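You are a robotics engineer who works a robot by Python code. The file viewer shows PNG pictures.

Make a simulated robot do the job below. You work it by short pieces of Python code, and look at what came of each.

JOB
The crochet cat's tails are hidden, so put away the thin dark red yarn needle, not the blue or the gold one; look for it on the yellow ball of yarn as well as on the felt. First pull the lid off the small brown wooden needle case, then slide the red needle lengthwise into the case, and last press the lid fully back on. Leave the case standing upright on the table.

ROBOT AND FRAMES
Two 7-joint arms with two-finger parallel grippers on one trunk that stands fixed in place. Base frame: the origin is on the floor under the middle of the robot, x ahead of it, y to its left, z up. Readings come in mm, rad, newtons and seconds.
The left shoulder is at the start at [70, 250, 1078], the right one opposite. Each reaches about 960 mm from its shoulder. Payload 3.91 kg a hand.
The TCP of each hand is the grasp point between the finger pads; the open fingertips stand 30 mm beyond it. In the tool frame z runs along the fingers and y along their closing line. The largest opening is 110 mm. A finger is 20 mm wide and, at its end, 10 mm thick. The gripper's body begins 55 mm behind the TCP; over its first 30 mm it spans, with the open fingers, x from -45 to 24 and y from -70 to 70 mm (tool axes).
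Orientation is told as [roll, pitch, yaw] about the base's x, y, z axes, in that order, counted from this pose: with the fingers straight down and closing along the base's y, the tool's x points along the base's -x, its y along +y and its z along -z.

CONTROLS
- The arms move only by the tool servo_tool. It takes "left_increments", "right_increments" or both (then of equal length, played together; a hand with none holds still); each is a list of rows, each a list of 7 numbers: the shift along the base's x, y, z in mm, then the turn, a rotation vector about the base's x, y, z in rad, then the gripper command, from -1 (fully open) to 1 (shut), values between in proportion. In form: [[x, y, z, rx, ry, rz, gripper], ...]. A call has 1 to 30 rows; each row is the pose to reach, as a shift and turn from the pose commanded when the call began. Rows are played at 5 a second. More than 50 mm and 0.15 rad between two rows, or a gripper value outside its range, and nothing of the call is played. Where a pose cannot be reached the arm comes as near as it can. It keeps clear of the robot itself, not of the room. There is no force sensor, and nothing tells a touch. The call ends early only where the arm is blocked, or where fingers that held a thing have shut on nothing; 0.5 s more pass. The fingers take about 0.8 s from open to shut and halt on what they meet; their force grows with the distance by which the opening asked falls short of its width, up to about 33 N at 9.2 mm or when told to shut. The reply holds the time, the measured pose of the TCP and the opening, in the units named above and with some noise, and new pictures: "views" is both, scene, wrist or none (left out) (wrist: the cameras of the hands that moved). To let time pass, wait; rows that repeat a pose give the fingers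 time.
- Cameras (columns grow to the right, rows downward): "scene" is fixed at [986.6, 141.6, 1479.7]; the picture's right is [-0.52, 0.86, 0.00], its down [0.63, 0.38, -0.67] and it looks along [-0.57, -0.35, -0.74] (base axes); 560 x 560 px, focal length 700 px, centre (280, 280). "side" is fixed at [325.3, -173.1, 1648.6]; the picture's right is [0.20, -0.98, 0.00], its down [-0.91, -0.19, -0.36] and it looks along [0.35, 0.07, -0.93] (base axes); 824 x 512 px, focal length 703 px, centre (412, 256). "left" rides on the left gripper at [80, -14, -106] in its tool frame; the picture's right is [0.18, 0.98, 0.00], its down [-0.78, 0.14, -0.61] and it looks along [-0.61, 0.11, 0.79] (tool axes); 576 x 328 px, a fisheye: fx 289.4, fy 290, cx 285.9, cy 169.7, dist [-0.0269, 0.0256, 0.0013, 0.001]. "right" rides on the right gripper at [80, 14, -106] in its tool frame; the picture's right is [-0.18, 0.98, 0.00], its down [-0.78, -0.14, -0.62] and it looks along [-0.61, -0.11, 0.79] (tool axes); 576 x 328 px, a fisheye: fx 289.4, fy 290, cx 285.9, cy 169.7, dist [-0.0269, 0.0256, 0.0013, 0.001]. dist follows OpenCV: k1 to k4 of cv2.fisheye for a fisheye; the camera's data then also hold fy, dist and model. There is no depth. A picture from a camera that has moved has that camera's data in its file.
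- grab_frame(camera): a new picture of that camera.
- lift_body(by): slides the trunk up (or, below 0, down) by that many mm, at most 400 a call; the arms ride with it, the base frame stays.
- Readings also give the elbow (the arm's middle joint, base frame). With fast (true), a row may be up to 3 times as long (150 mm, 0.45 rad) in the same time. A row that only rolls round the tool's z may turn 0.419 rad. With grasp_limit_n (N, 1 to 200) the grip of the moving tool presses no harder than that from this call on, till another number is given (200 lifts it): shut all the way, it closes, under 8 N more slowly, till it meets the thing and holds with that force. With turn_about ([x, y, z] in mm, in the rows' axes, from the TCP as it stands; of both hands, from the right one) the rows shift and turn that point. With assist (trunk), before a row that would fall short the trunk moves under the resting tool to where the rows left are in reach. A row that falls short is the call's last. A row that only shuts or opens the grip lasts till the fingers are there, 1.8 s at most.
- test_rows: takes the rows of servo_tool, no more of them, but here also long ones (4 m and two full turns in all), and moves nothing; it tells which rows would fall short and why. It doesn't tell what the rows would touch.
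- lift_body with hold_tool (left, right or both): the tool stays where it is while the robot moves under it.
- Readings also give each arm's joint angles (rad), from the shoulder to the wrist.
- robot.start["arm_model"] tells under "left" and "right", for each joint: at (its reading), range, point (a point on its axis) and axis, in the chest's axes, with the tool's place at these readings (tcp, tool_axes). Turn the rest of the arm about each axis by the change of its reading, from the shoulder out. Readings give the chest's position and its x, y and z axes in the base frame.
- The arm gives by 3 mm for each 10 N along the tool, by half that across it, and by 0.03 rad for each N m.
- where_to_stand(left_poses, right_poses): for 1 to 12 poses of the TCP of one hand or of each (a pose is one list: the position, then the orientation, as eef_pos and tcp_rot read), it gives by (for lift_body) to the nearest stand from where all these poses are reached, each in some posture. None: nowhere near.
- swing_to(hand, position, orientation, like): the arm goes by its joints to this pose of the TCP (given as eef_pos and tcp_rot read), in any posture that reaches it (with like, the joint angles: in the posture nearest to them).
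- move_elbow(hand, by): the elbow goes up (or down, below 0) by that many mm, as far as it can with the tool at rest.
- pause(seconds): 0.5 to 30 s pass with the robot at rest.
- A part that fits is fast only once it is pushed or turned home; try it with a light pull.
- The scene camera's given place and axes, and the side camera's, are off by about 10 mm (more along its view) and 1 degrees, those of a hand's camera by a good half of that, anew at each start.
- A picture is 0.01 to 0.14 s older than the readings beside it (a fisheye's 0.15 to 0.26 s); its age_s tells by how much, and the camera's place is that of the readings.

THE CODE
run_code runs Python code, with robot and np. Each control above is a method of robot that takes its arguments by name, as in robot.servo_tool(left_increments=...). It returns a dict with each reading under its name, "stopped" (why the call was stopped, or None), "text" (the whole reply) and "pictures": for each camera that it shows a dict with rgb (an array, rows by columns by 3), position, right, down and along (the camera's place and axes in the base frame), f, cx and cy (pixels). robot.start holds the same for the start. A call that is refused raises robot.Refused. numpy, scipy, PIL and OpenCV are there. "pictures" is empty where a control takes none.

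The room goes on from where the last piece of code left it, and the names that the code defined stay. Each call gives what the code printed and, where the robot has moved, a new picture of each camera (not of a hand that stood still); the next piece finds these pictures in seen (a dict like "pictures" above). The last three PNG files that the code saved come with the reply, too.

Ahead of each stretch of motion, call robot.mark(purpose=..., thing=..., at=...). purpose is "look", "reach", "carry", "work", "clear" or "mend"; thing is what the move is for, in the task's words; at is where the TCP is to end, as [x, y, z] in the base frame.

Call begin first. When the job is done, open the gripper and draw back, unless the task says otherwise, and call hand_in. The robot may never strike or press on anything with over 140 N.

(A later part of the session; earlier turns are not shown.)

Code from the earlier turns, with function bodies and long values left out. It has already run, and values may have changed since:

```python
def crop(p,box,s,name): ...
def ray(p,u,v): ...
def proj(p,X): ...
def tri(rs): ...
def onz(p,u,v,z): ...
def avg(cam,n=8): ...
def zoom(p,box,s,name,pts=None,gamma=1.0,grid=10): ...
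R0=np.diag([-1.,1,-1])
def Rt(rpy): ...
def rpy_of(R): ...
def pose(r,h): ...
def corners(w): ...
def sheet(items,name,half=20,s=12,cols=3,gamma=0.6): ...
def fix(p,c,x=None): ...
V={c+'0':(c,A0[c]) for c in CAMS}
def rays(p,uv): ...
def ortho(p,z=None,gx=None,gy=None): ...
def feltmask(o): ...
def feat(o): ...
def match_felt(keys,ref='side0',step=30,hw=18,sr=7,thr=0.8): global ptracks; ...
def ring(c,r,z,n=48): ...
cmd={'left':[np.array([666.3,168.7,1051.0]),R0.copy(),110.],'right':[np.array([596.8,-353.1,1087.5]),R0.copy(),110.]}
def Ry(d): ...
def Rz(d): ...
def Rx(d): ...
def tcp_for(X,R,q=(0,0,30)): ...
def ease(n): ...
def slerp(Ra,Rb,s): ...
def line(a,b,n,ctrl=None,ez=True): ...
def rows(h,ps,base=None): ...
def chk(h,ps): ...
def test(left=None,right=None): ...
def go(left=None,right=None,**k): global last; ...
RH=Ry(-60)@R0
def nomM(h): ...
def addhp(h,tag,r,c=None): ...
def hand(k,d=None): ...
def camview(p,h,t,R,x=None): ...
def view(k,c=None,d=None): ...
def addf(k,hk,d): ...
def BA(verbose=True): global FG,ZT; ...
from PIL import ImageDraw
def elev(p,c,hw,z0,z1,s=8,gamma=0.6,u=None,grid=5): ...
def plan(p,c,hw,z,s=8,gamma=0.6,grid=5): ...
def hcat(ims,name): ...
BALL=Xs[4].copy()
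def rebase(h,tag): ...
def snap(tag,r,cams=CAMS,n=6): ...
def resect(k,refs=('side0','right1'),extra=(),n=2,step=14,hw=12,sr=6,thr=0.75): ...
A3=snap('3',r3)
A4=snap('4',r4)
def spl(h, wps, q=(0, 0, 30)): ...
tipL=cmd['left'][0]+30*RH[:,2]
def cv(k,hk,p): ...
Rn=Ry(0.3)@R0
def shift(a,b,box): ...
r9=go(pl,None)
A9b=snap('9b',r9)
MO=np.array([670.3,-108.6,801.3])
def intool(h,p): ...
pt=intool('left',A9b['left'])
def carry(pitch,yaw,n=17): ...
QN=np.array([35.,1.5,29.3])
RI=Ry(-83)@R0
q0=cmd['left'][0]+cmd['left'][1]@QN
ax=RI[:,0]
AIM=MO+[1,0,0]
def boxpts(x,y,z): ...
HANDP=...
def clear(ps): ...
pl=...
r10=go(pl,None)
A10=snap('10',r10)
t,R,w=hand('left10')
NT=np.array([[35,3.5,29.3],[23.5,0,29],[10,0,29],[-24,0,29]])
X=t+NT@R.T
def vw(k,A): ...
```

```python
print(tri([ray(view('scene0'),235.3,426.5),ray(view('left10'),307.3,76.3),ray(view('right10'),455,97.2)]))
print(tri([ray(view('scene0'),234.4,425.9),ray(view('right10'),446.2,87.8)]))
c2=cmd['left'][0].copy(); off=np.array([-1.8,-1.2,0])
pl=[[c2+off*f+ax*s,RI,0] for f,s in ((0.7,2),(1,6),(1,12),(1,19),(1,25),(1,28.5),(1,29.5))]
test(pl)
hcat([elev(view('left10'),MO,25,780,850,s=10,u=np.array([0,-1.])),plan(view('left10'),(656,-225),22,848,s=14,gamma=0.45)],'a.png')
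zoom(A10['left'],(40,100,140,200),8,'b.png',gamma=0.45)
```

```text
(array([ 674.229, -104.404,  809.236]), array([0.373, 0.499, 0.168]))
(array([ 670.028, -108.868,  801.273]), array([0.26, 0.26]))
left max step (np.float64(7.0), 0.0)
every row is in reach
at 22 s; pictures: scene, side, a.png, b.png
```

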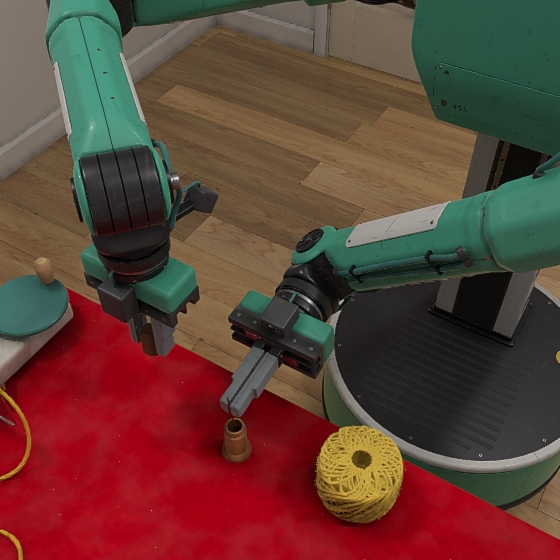

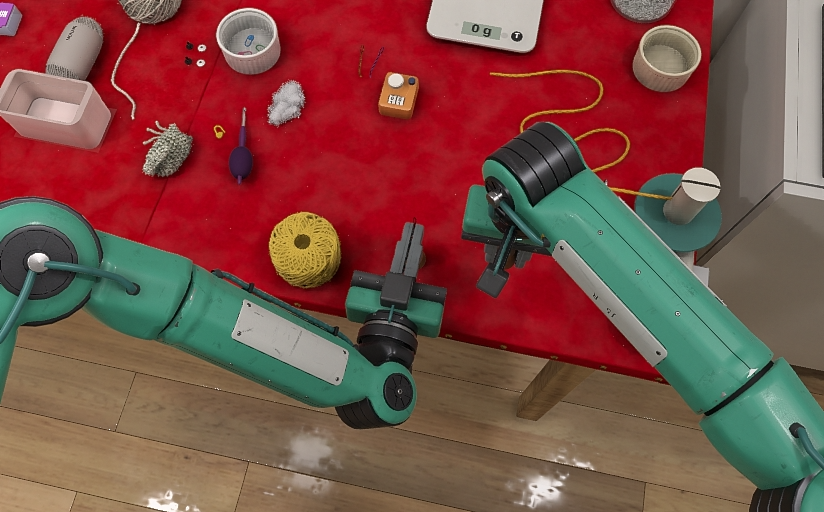

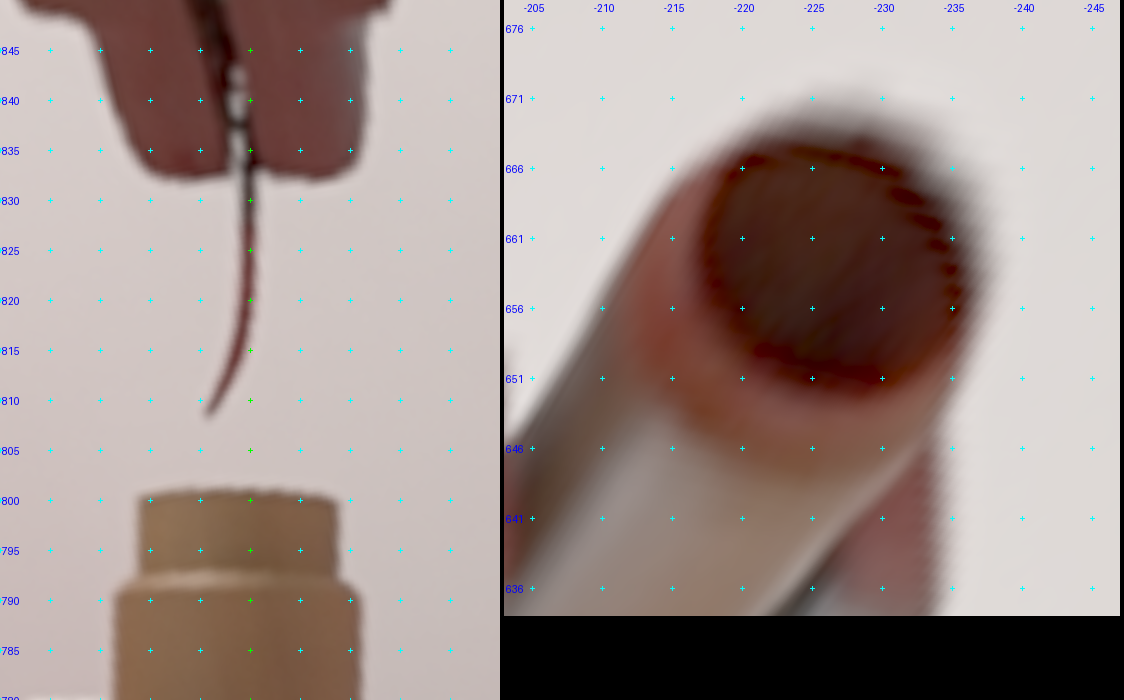

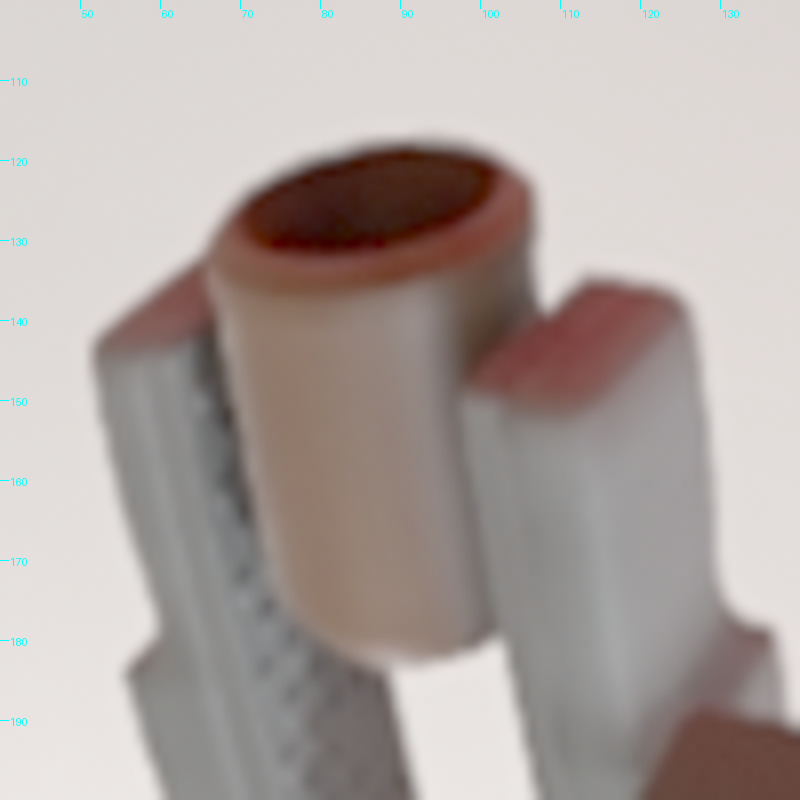

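```python
off=np.array([-2.0,-1.7,0])
pl=[[c2+off*f+ax*s,RI,0] for f,s in ((0.7,2),(1,6),(1,12),(1,19),(1,25),(1,28.5),(1,29.3))]
robot.mark(purpose='work',thing='dark red yarn needle into the needle case',at=pl[-1][0].tolist())
r11=go(pl,None)
A11=snap('11',r11); resect('right11')
t,R,w=hand('left11'); X=t+NT@R.T; print(X)
sheet([(vw(k,A11),proj(view(k),MO+[0,0,5]),None) for k in ['scene0','left11','right11']],'a.png',half=45,s=6,cols=3)
```

```text
t 23.5 stopped None
left [ 642.6 -110.9  817.8] err [ 0.712  0.9   -0.669] [-0.003  0.001  0.002] w 1.4 q [1.662, -0.19, -2.318, 1.574, -2.859, 1.571, -0.799] elbow [459.4, 163.4, 1099.1]
right [ 653.8 -223.7  886.1] err [-2.2  4.3 -1.9] [-0.009 -0.004  0.001] w 24.9 q [1.609, 0.686, -1.614, 1.545, -1.553, 1.555, -2.285] elbow [392.3, -487.6, 1086.6]
right11 229 pts, med 0.09 tcp [ 654.55  -224.491  886.417] rpy [-0.009 -0.004 -0.001] d [ 0.75  -0.791  0.317  0.     0.    -0.002]
[[ 667.386 -107.454  779.466]
 [ 668.504 -110.919  790.926]
 [ 670.157 -110.878  804.324]
 [ 674.32  -110.774  838.068]]
at 24 s; pictures: scene, left, side, a.png
```

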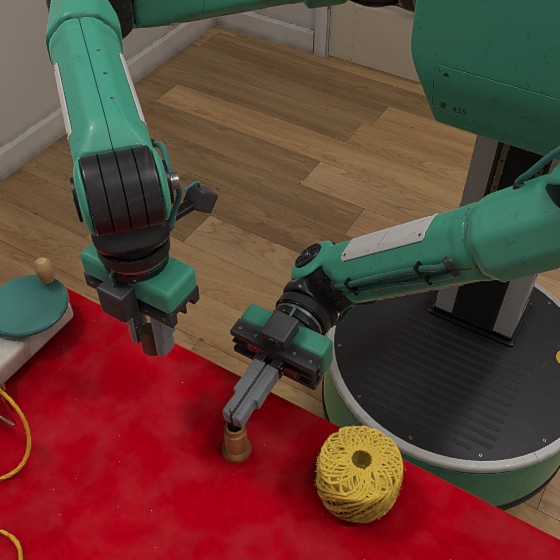

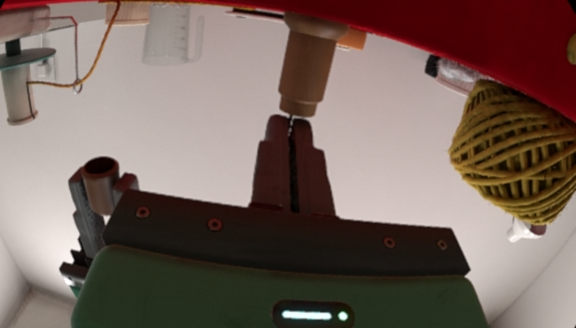

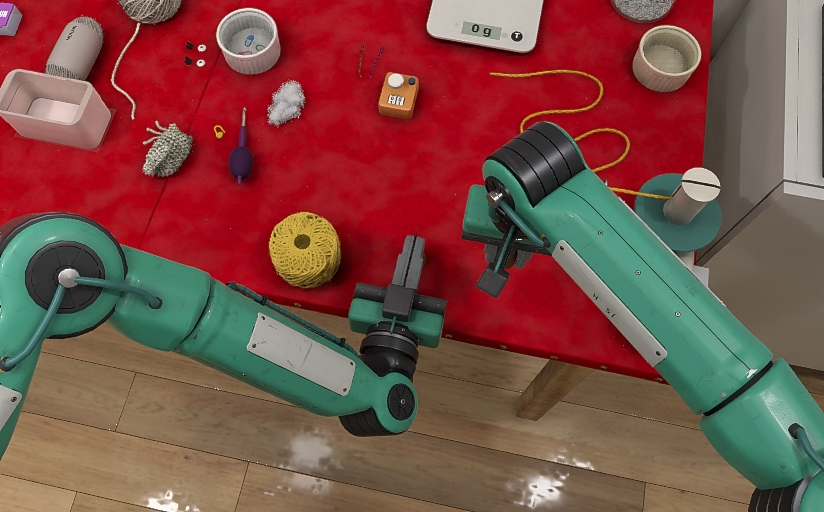

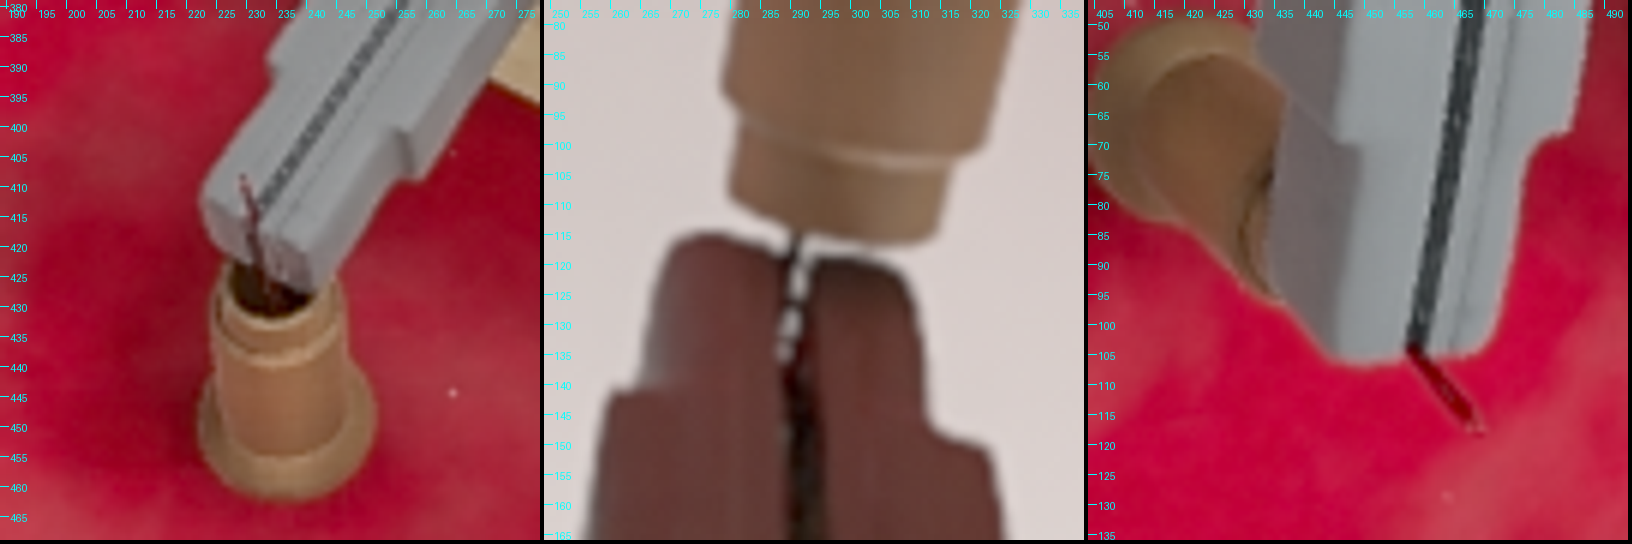

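```python
c3=cmd['left'][0].copy()
robot.mark(purpose='clear',thing='dark red yarn needle',at=c3.tolist())
r12=go([[c3,RI,w] for w in (14,28,42,42)],None,grasp_limit_n=200)
A12=snap('12',r12); resect('right12')
sheet([(vw(k,A12),proj(view(k),MO+[0,0,5]),None) for k in ['scene0','side0','left12','right12']],'a.png',half=40,s=8,cols=2)
```

```text
t 25.1 stopped None
left [ 641.7 -110.1  817.8] err [-0.188  1.7   -0.669] [0.    0.003 0.001] w 41.6 q [1.665, -0.188, -2.318, 1.576, -2.855, 1.569, -0.803] elbow [460.8, 160.5, 1097.4]
right [ 653.7 -223.7  886. ] err [-2.3  4.3 -2. ] [-0.009 -0.004  0.001] w 24.9 q [1.609, 0.686, -1.614, 1.545, -1.553, 1.555, -2.285] elbow [392.3, -487.6, 1086.6]
right12 233 pts, med 0.1 tcp [ 654.55  -224.509  886.118] rpy [-0.009 -0.003 -0.001] d [ 0.85  -0.809  0.118  0.     0.001 -0.002]
at 25 s; pictures: scene, left, side, a.png
```

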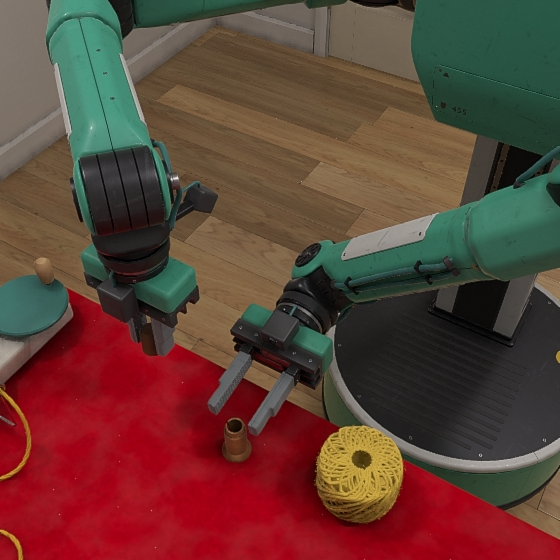

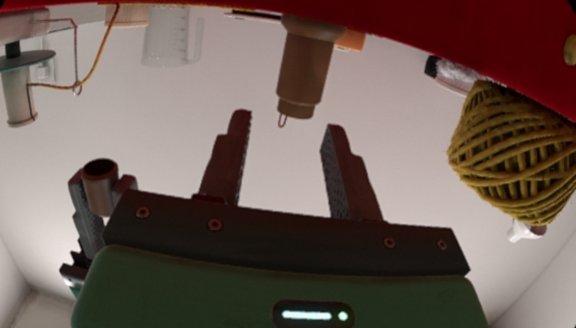

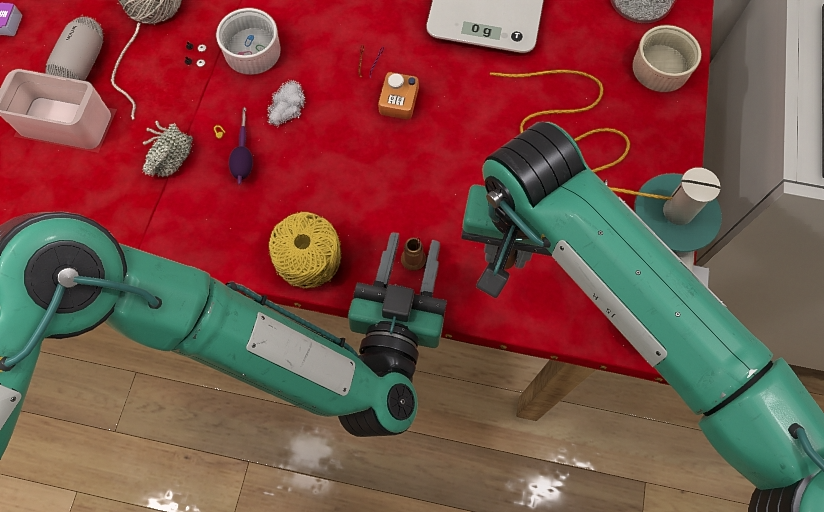

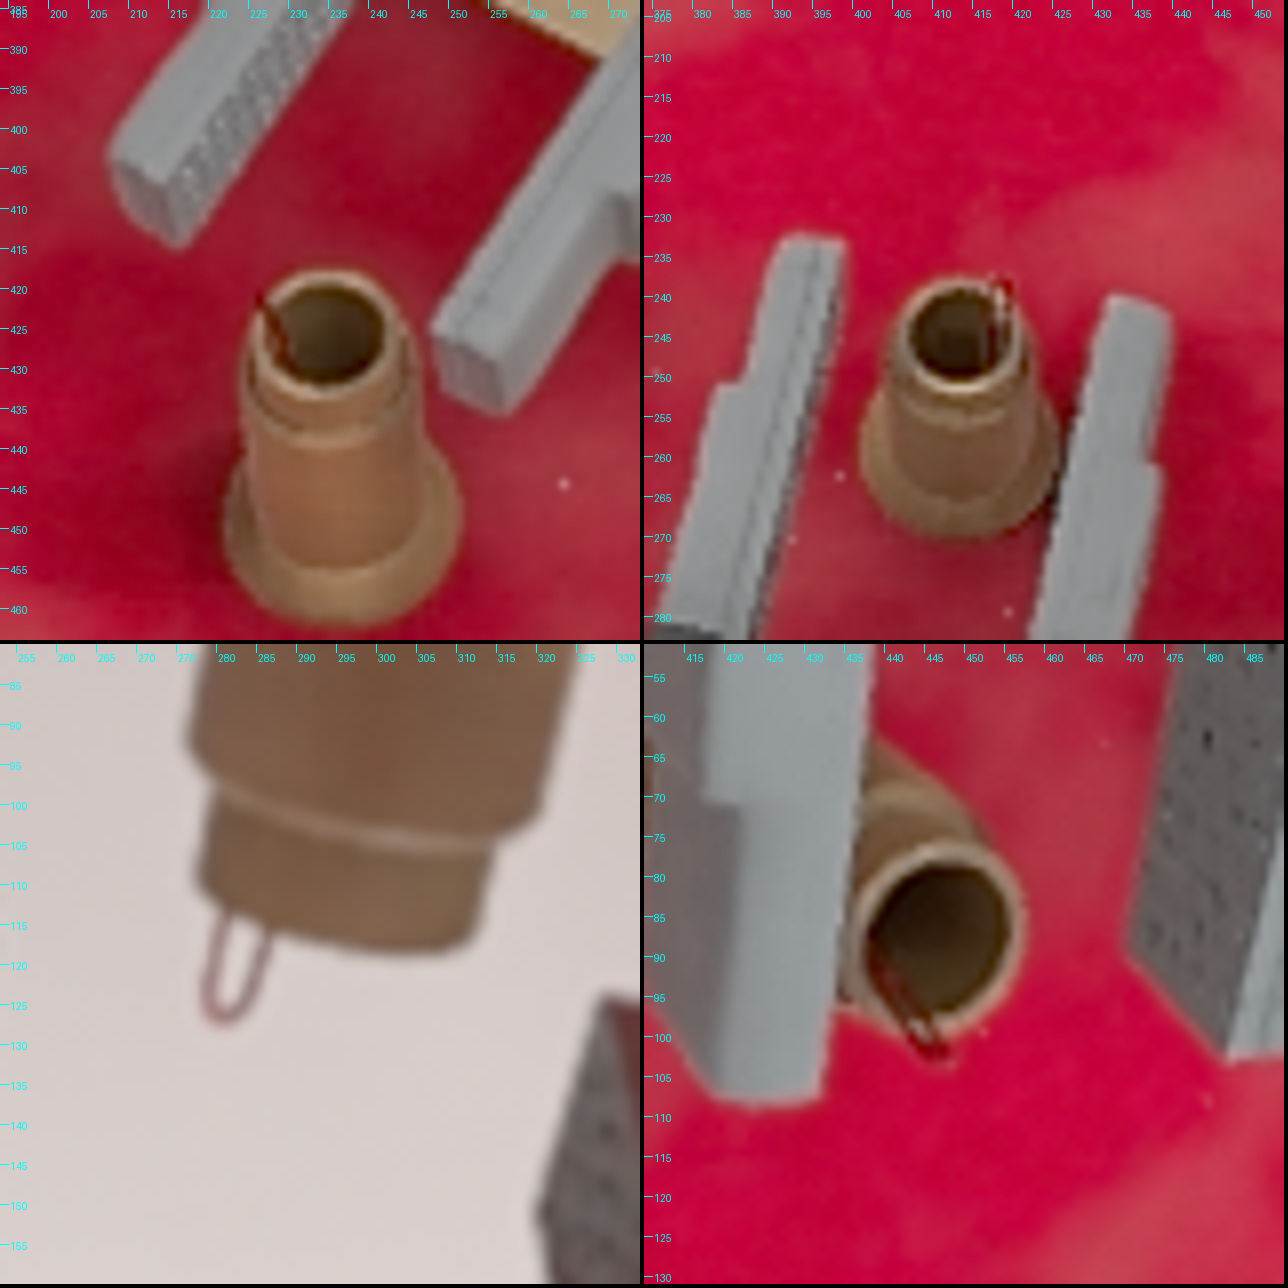

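```python
print('eye top',tri([ray(view('scene0'),226.3,420.7),ray(view('side0'),418.5,237.8),ray(view('right12'),447.2,102.6)]))
print('lid slip since grip',shift(A3['right'],A12['right'],(272,125,318,172)),shift(A4['right'],A12['right'],(272,125,318,172)))
pt=intool('right',A12['right'])
def toolplan(p,z,hw=18,s=14):
    return plan(p,(0,0),hw,z,s=s,gamma=0.5)
hcat([toolplan(intool('right',A3['right']),4.6),toolplan(pt,4.6),toolplan(pt,37.3)],'a.png')
t,R,w=hand('right12')
hcat([elev(view('left10'),t,25,835,890,s=12,gamma=0.5),elev(view('left12'),MO,25,770,825,s=12,gamma=0.5)],'b.png')
```

```text
eye top (array([ 675.647, -114.463,  814.717]), array([0.665, 0.691, 0.557]))
lid slip since grip (array([0.099, 0.114], dtype=float32), 0.954) (array([0.189, 0.003], dtype=float32), 0.969)
at 25 s; pictures: a.png, b.png
```

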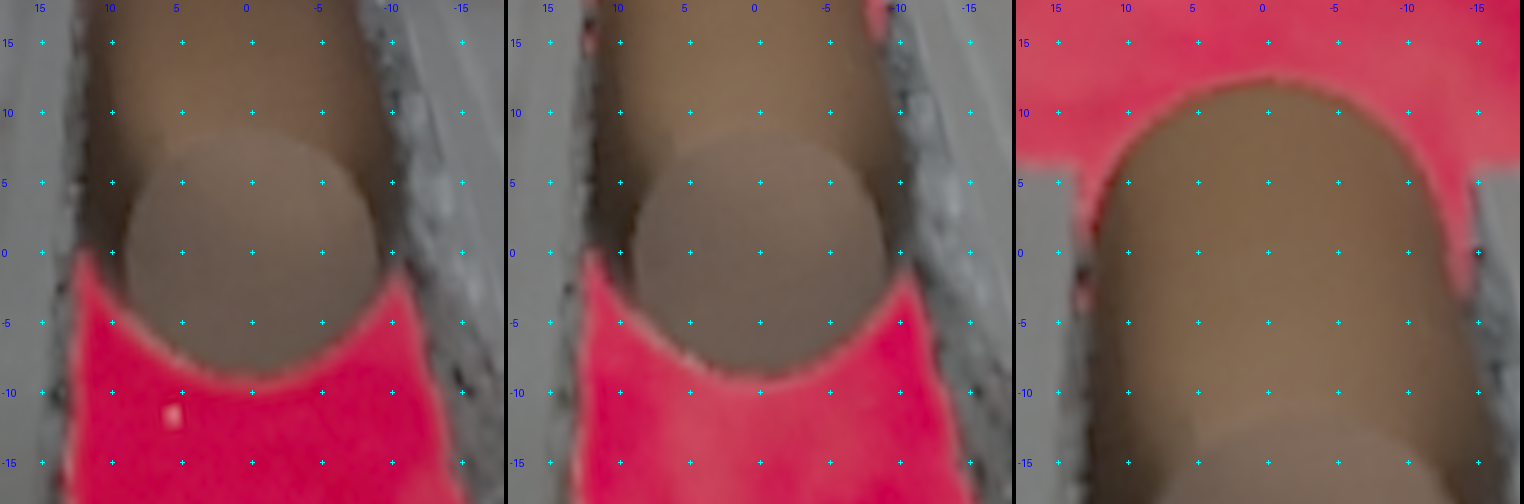

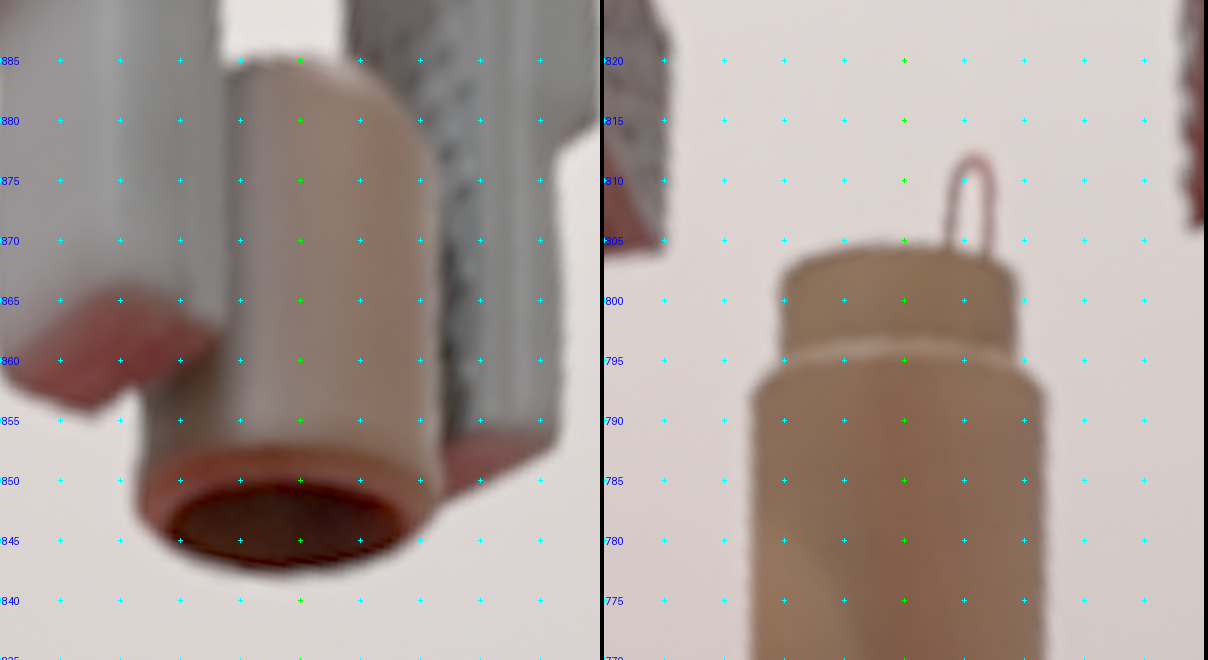

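```python
pl=spl('left',[(6,tipL,RH,40),(7,tipL,RH,33),(8,tipL,RH,26),(9,tipL,RH,18),(10,tipL,RH,0),(11,tipL,RH,0)])
pr=spl('right',[(1,[657,-220,888],R0,0),(5,[669.5,-120,884],R0,0),(7,[670.5,-109.8,875],R0,0),(9,[670.5,-109.8,863.5],R0,0),(10,[670.5,-109.8,860.5],R0,0),(11,[670.5,-109.8,860],R0,0)],q=(0,0,0))
test(pl,pr)
robot.mark(purpose='carry',thing='lid of the needle case',at=pr[-1][0].tolist())
r13=go(pl,pr)
A13=snap('13',r13); t,R,w=resect('right13')
QL=np.array([-0.3,0,38.5]); print('lid bottom',t+R@QL)
sheet([(vw(k,A13),proj(view(k),MO+[0,0,8]),None) for k in ['scene0','side0','left13','right13']],'a.png',half=40,s=8,cols=2)
```

```text
left max step (np.float64(9.4), 0.116)
right max step (np.float64(31.5), 0.0)
every row is in reach
t 27.5 stopped None
left [ 650.7 -109.7  787. ] err [-0.215  0.531  0.5  ] [-0.001 -0.001  0.007] w 24.3 q [1.665, -0.11, -2.199, 1.546, -2.571, 1.286, -0.995] elbow [464.2, 190.3, 1099.1]
right [ 668.9 -106.7  860.1] err [-1.6  3.1  0.1] [-0.009 -0.004  0.001] w 24.9 q [1.573, 0.435, -1.634, 1.414, -1.571, 1.513, -2.159] elbow [440.7, -401.0, 1073.5]
right13 242 pts, med 0.13 tcp [ 669.134 -106.644  859.229] rpy [-0.008 -0.004 -0.   ] d [ 0.234  0.056 -0.871  0.001  0.    -0.001]
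lid bottom [ 669.581 -106.97   820.732]
at 28 s; pictures: scene, right, left, side, a.png
```

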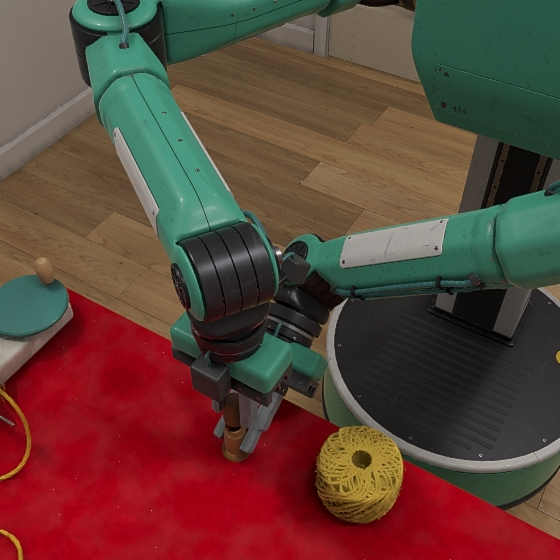

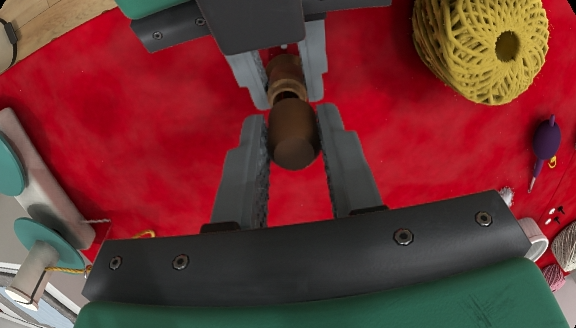

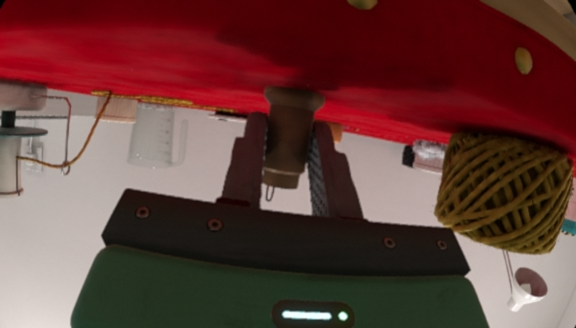

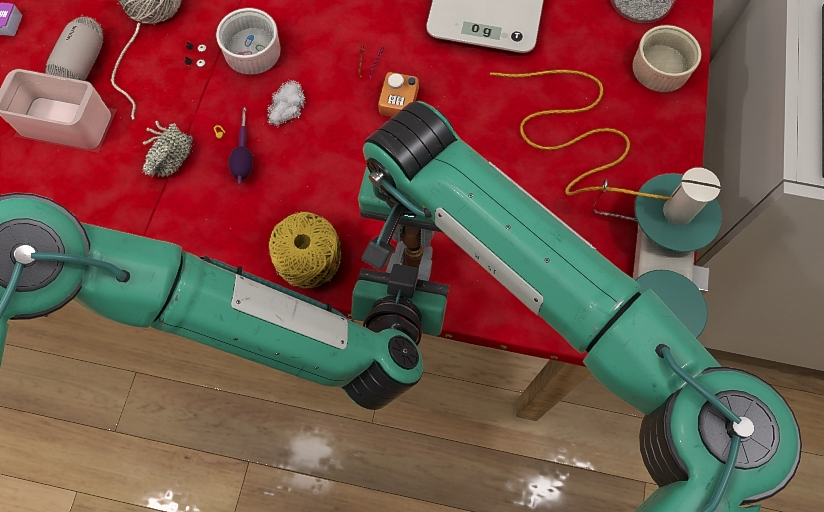

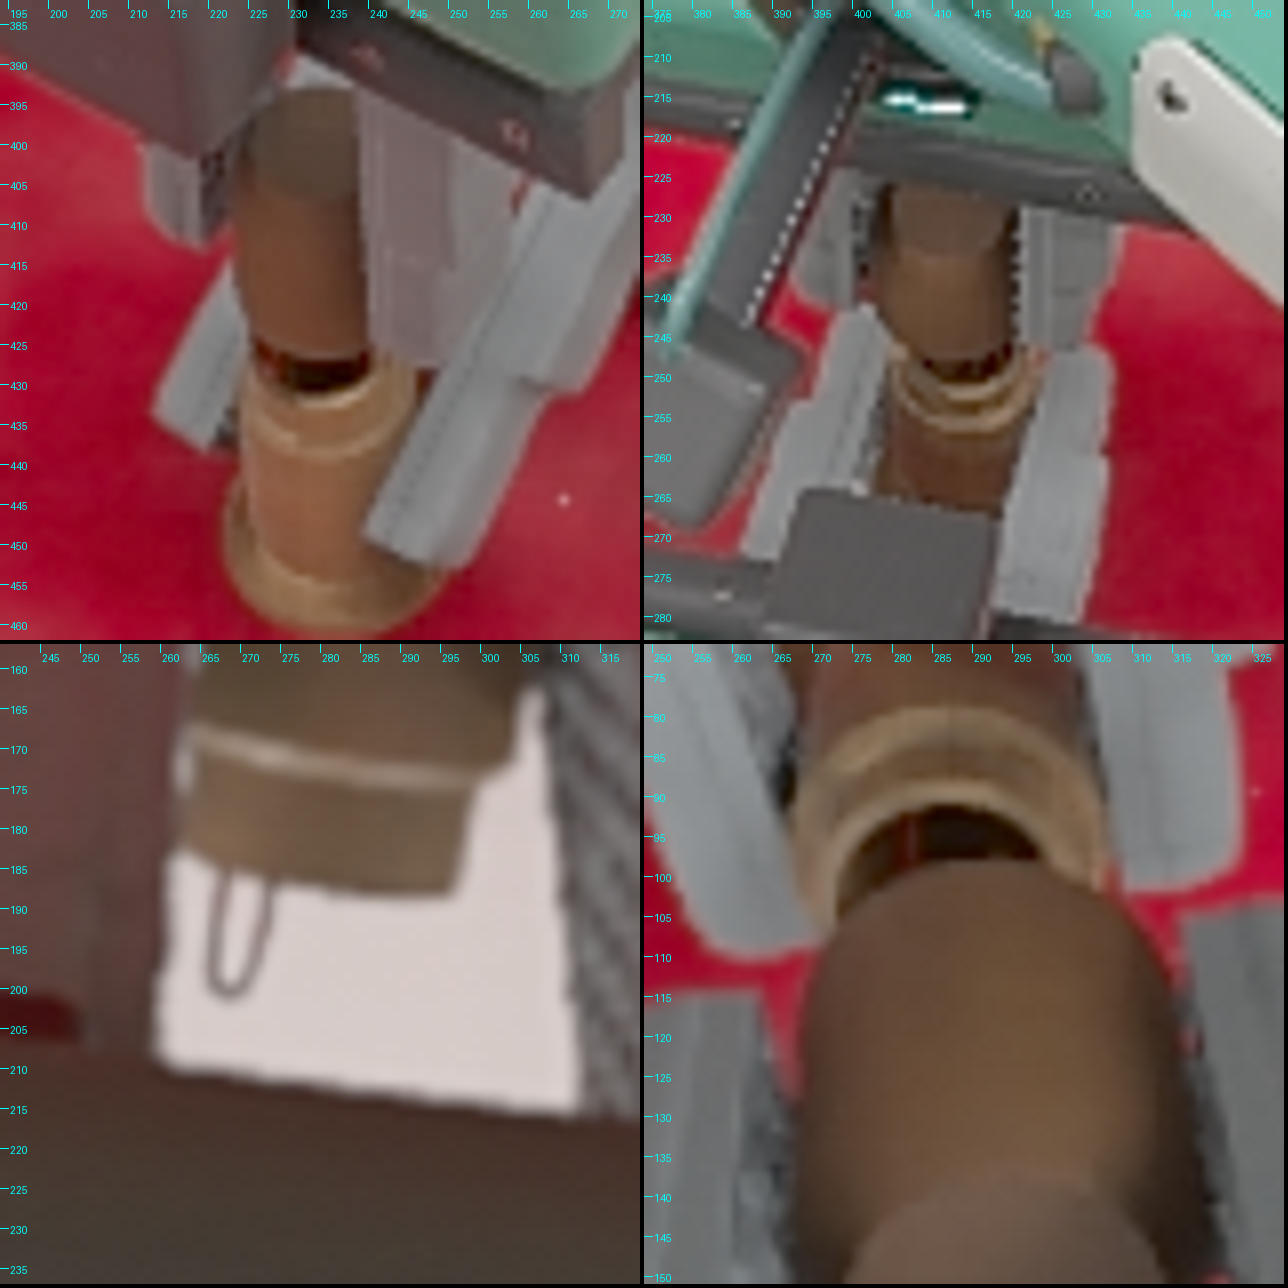

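```python
def planr(p,c,z,rads,hw=16,s=14,gamma=0.5):
    im=plan(p,(670,-109),hw,z,s=s,gamma=gamma); d=ImageDraw.Draw(im)
    for r in rads:
        for q in ring(c,r,z,60):
            x=(hw-(q[1]+109))*s; y=(hw-(q[0]-670))*s; d.ellipse([x-1,y-1,x+1,y+1],fill='lime')
    return im
hcat([planr(vw(k,A13),MO,801.3,(8,10.1)) for k in ['scene0','side0','right13']],'a.png')
hcat([elev(view('left13'),MO,25,744,825,s=10,u=np.array([0,-1.]),gamma=0.5)],'b.png')
print(shift(A4['scene'],A13['scene'],(223,432,240,462)),shift(A12['scene'],A13['scene'],(224,432,238,462)))
print(shift(A4['left'],A13['left'],(268,85,322,186)))
```

```text
(array([-0.236, -0.877], dtype=float32), 0.936) (array([-5.51 , -2.507], dtype=float32), 0.763)
(array([-0.071, -0.316], dtype=float32), 0.994)
at 28 s; pictures: a.png, b.png
```

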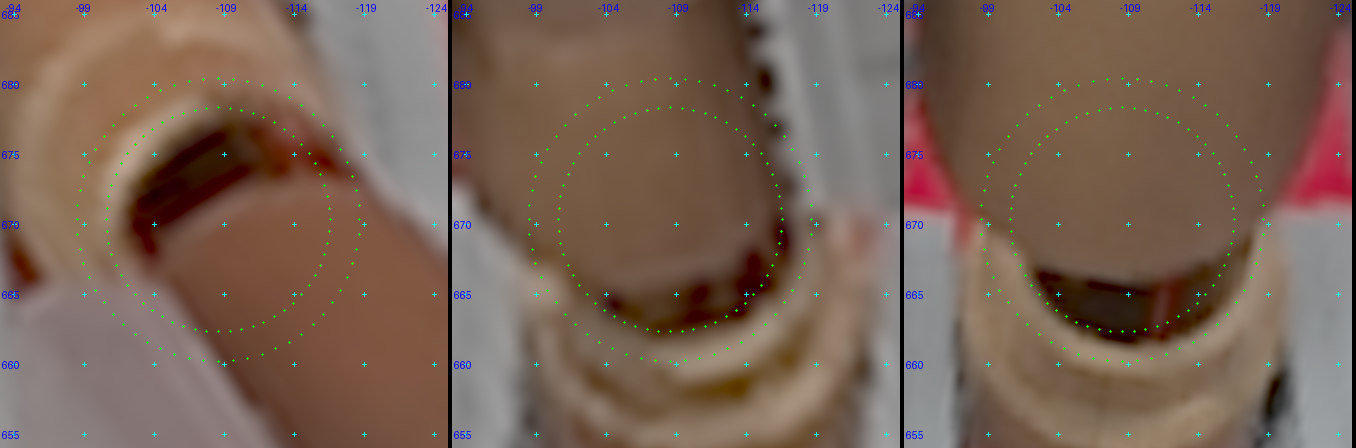

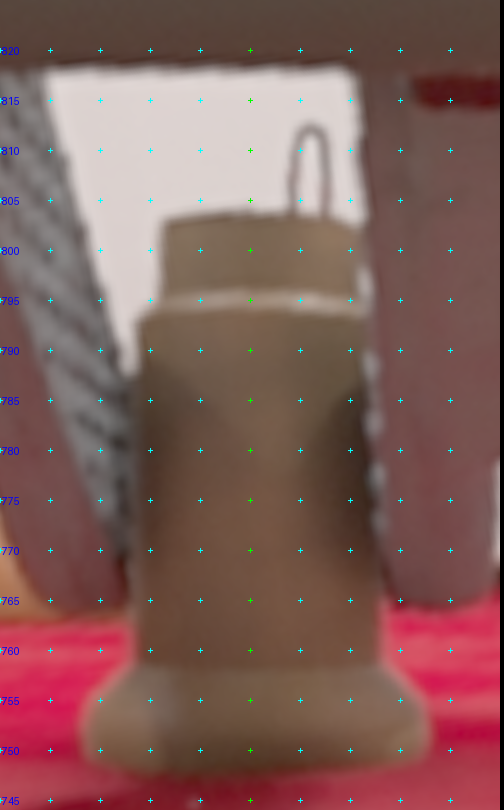

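```python
MO=np.array([669.7,-109.6,801.5])
c4=cmd['right'][0].copy(); RL=Rx(0.35)@Ry(0.15)@R0
pr=[[c4+[0.5,-2.4,-2],RL,0],[c4+[0.7,-3.2,-4.0],RL,0],[c4+[0.7,-3.2,-4.6],RL,0]]
robot.mark(purpose='carry',thing='lid of the needle case',at=pr[-1][0].tolist())
r14=go(None,pr)
A14=snap('14',r14); t,R,w=resect('right14'); print('lid bottom',t+R@QL)
hcat([elev(view('left14'),MO,25,775,825,s=12,u=np.array([0,-1.]),gamma=0.5),planr(vw('right14',A14),MO,801.5,(8,10.1))],'a.png')
```

```text
t 28.2 stopped None
left [ 651.  -109.7  787. ] err [0.085 0.531 0.5  ] [-0.001 -0.001  0.007] w 24.3 q [1.665, -0.11, -2.199, 1.546, -2.571, 1.285, -0.995] elbow [464.2, 190.3, 1099.1]
right [ 670.  -109.4  856.4] err [-1.2  3.6  1. ] [-0.006  0.001 -0.001] w 24.9 q [1.566, 0.442, -1.634, 1.412, -1.567, 1.506, -2.171] elbow [442.6, -405.4, 1073.9]
right14 236 pts, med 0.13 tcp [ 669.384 -109.242  856.515] rpy [ 0.001  0.002 -0.   ] d [-0.616  0.158  0.115  0.001 -0.002  0.001]
lid bottom [ 669.611 -109.219  818.015]
at 28 s; pictures: scene, right, side, a.png
```

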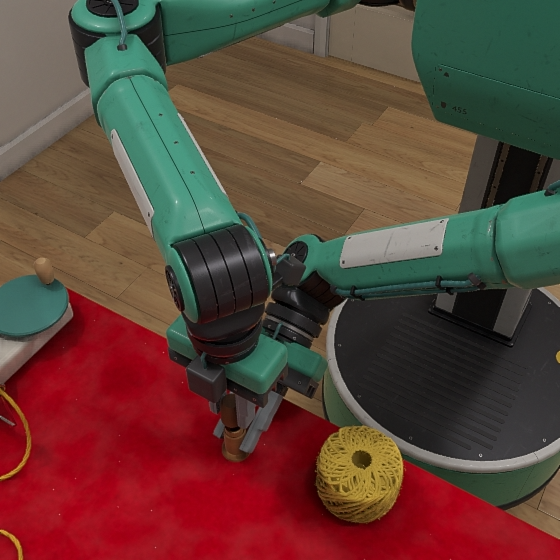

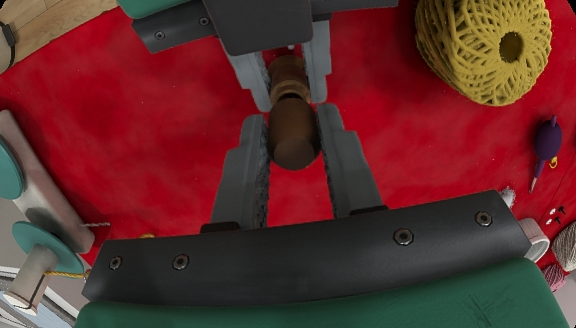

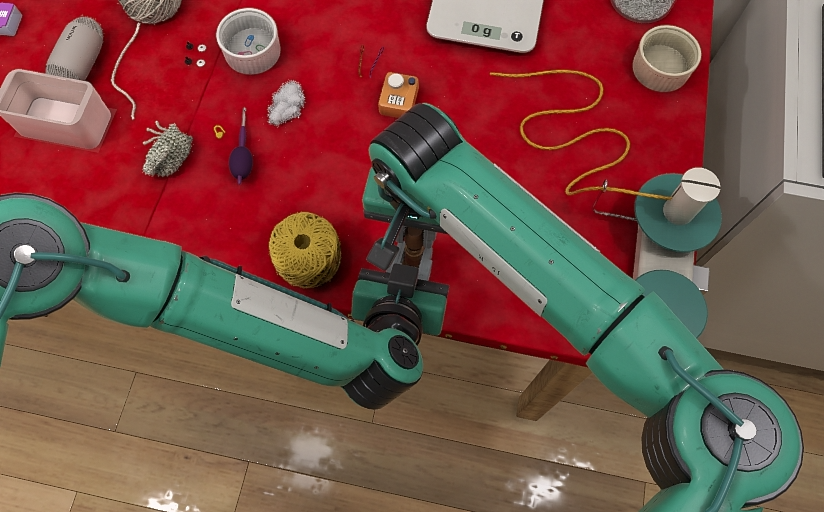

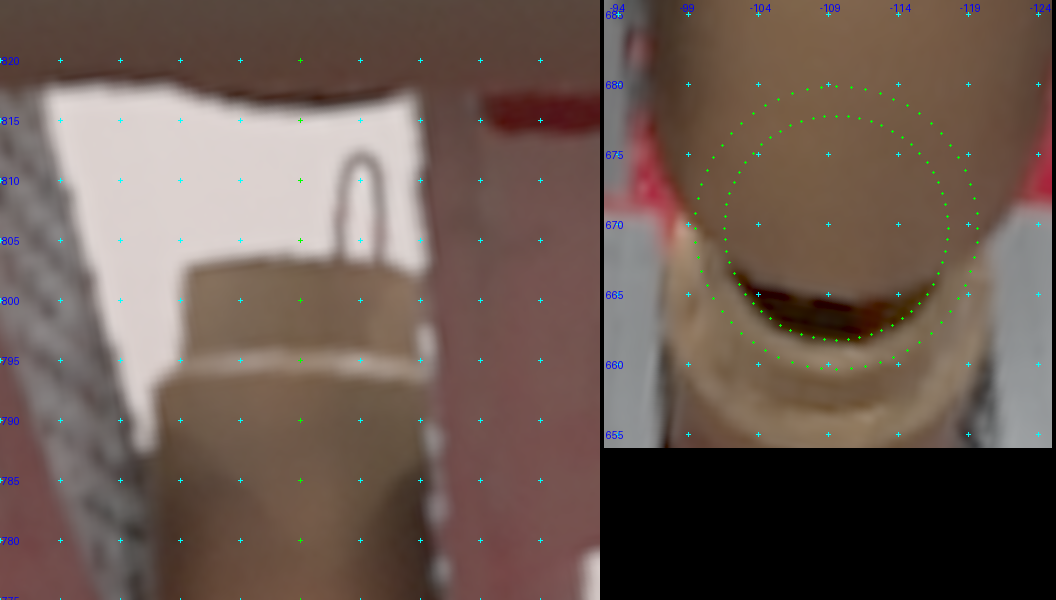

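```python
c5=cmd['right'][0].copy()
pr=[[c5+[0.3,-0.4,-z],RL,0] for z in (2.5,6,9.5,12.3,13.3)]
robot.mark(purpose='work',thing='lid of the needle case',at=pr[-1][0].tolist())
r15=go(None,pr)
A15=snap('15',r15); t,R,w=resect('right15'); print('lid bottom',t+R@QL)
hcat([elev(view('left15'),MO,25,775,825,s=12,u=np.array([0,-1.]),gamma=0.5),planr(vw('right15',A15),MO,793,(12.5,)),elev(vw('scene0',A15),MO,20,765,825,s=10,gamma=0.5)],'a.png')
```

```text
t 29.5 stopped None
left [ 651.1 -109.6  787. ] err [0.185 0.631 0.5  ] [-0.001 -0.001  0.007] w 24.3 q [1.665, -0.11, -2.199, 1.545, -2.571, 1.285, -0.995] elbow [464.2, 190.3, 1099.1]
right [ 670.1 -111.4  842.8] err [-1.4  2.   0.7] [-0.006 -0.001 -0.001] w 24.9 q [1.548, 0.438, -1.641, 1.405, -1.581, 1.491, -2.173] elbow [440.3, -403.4, 1066.6]
right15 212 pts, med 0.13 tcp [ 669.755 -109.734  842.596] rpy [-0.     0.002 -0.001] d [-0.345  1.666 -0.204 -0.    -0.    -0.   ]
lid bottom [ 669.981 -109.741  804.096]
at 30 s; pictures: scene, right, side, a.png
```

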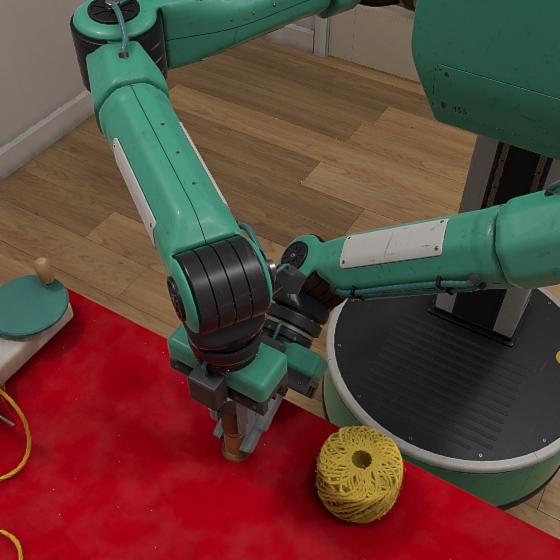

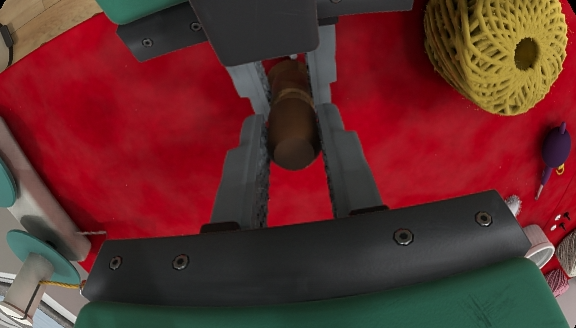

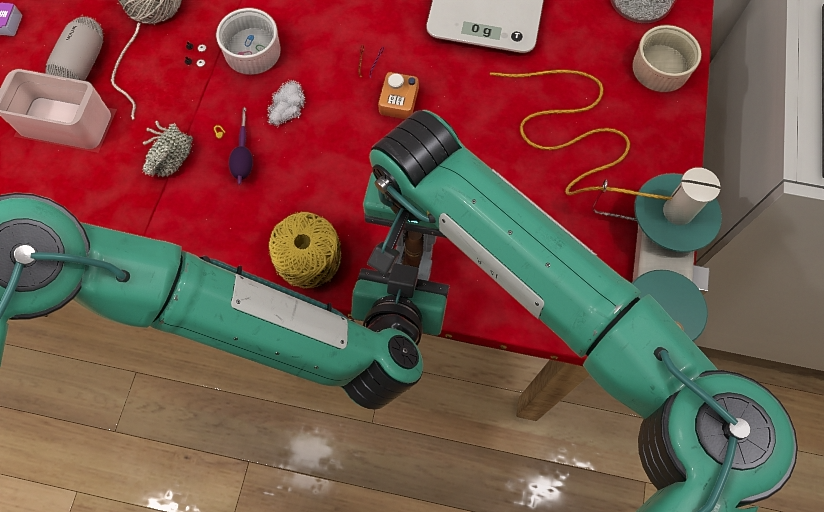

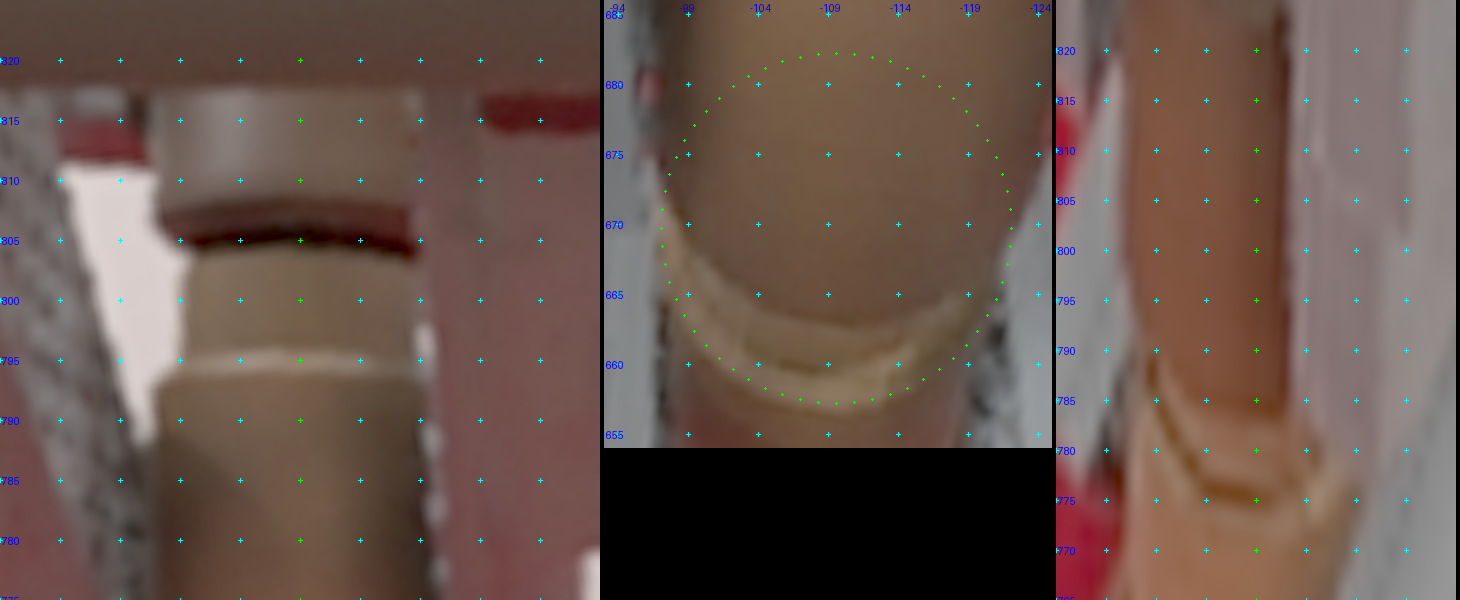

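```python
c6=cmd['right'][0].copy()
pr=[[c6+[-0.1,0,-z],RL,0] for z in (2.5,5,7.5,10,12.5,15,16.5)]
robot.mark(purpose='work',thing='lid of the needle case',at=(c6+[0,0,-10.3]).tolist())
r16=go(None,pr)
A16=snap('16',r16); t,R,w=resect('right16'); print('lid bottom',t+R@QL)
print('lid slip',shift(A12['right'],A16['right'],(272,125,318,172)))
hcat([elev(view('left16'),MO,25,744,820,s=12,u=np.array([0,-1.]),gamma=0.5),elev(vw('left16',A3),MO,25,744,820,s=12,u=np.array([0,-1.]),gamma=0.5)],'a.png')
```

```text
t 31.1 stopped None
left [ 650.9 -109.8  786.8] err [-0.015  0.431  0.3  ] [-0.004 -0.004  0.005] w 24.3 q [1.662, -0.11, -2.201, 1.543, -2.574, 1.283, -0.993] elbow [465.9, 189.0, 1099.6]
right [ 669.3 -111.1  832.9] err [-2.1  2.3  7.3] [-0.003 -0.004 -0.002] w 24.9 q [1.532, 0.438, -1.644, 1.405, -1.592, 1.475, -2.171] elbow [439.2, -404.8, 1061.2]
right16 189 pts, med 0.13 tcp [ 669.082 -109.832  832.037] rpy [ 0.002 -0.    -0.001] d [-0.218  1.268 -0.863 -0.001  0.001  0.001]
lid bottom [ 669.398 -109.744  793.537]
lid slip (array([ 0.099, -0.101], dtype=float32), 0.951)
at 31 s; pictures: scene, right, side, a.png
```

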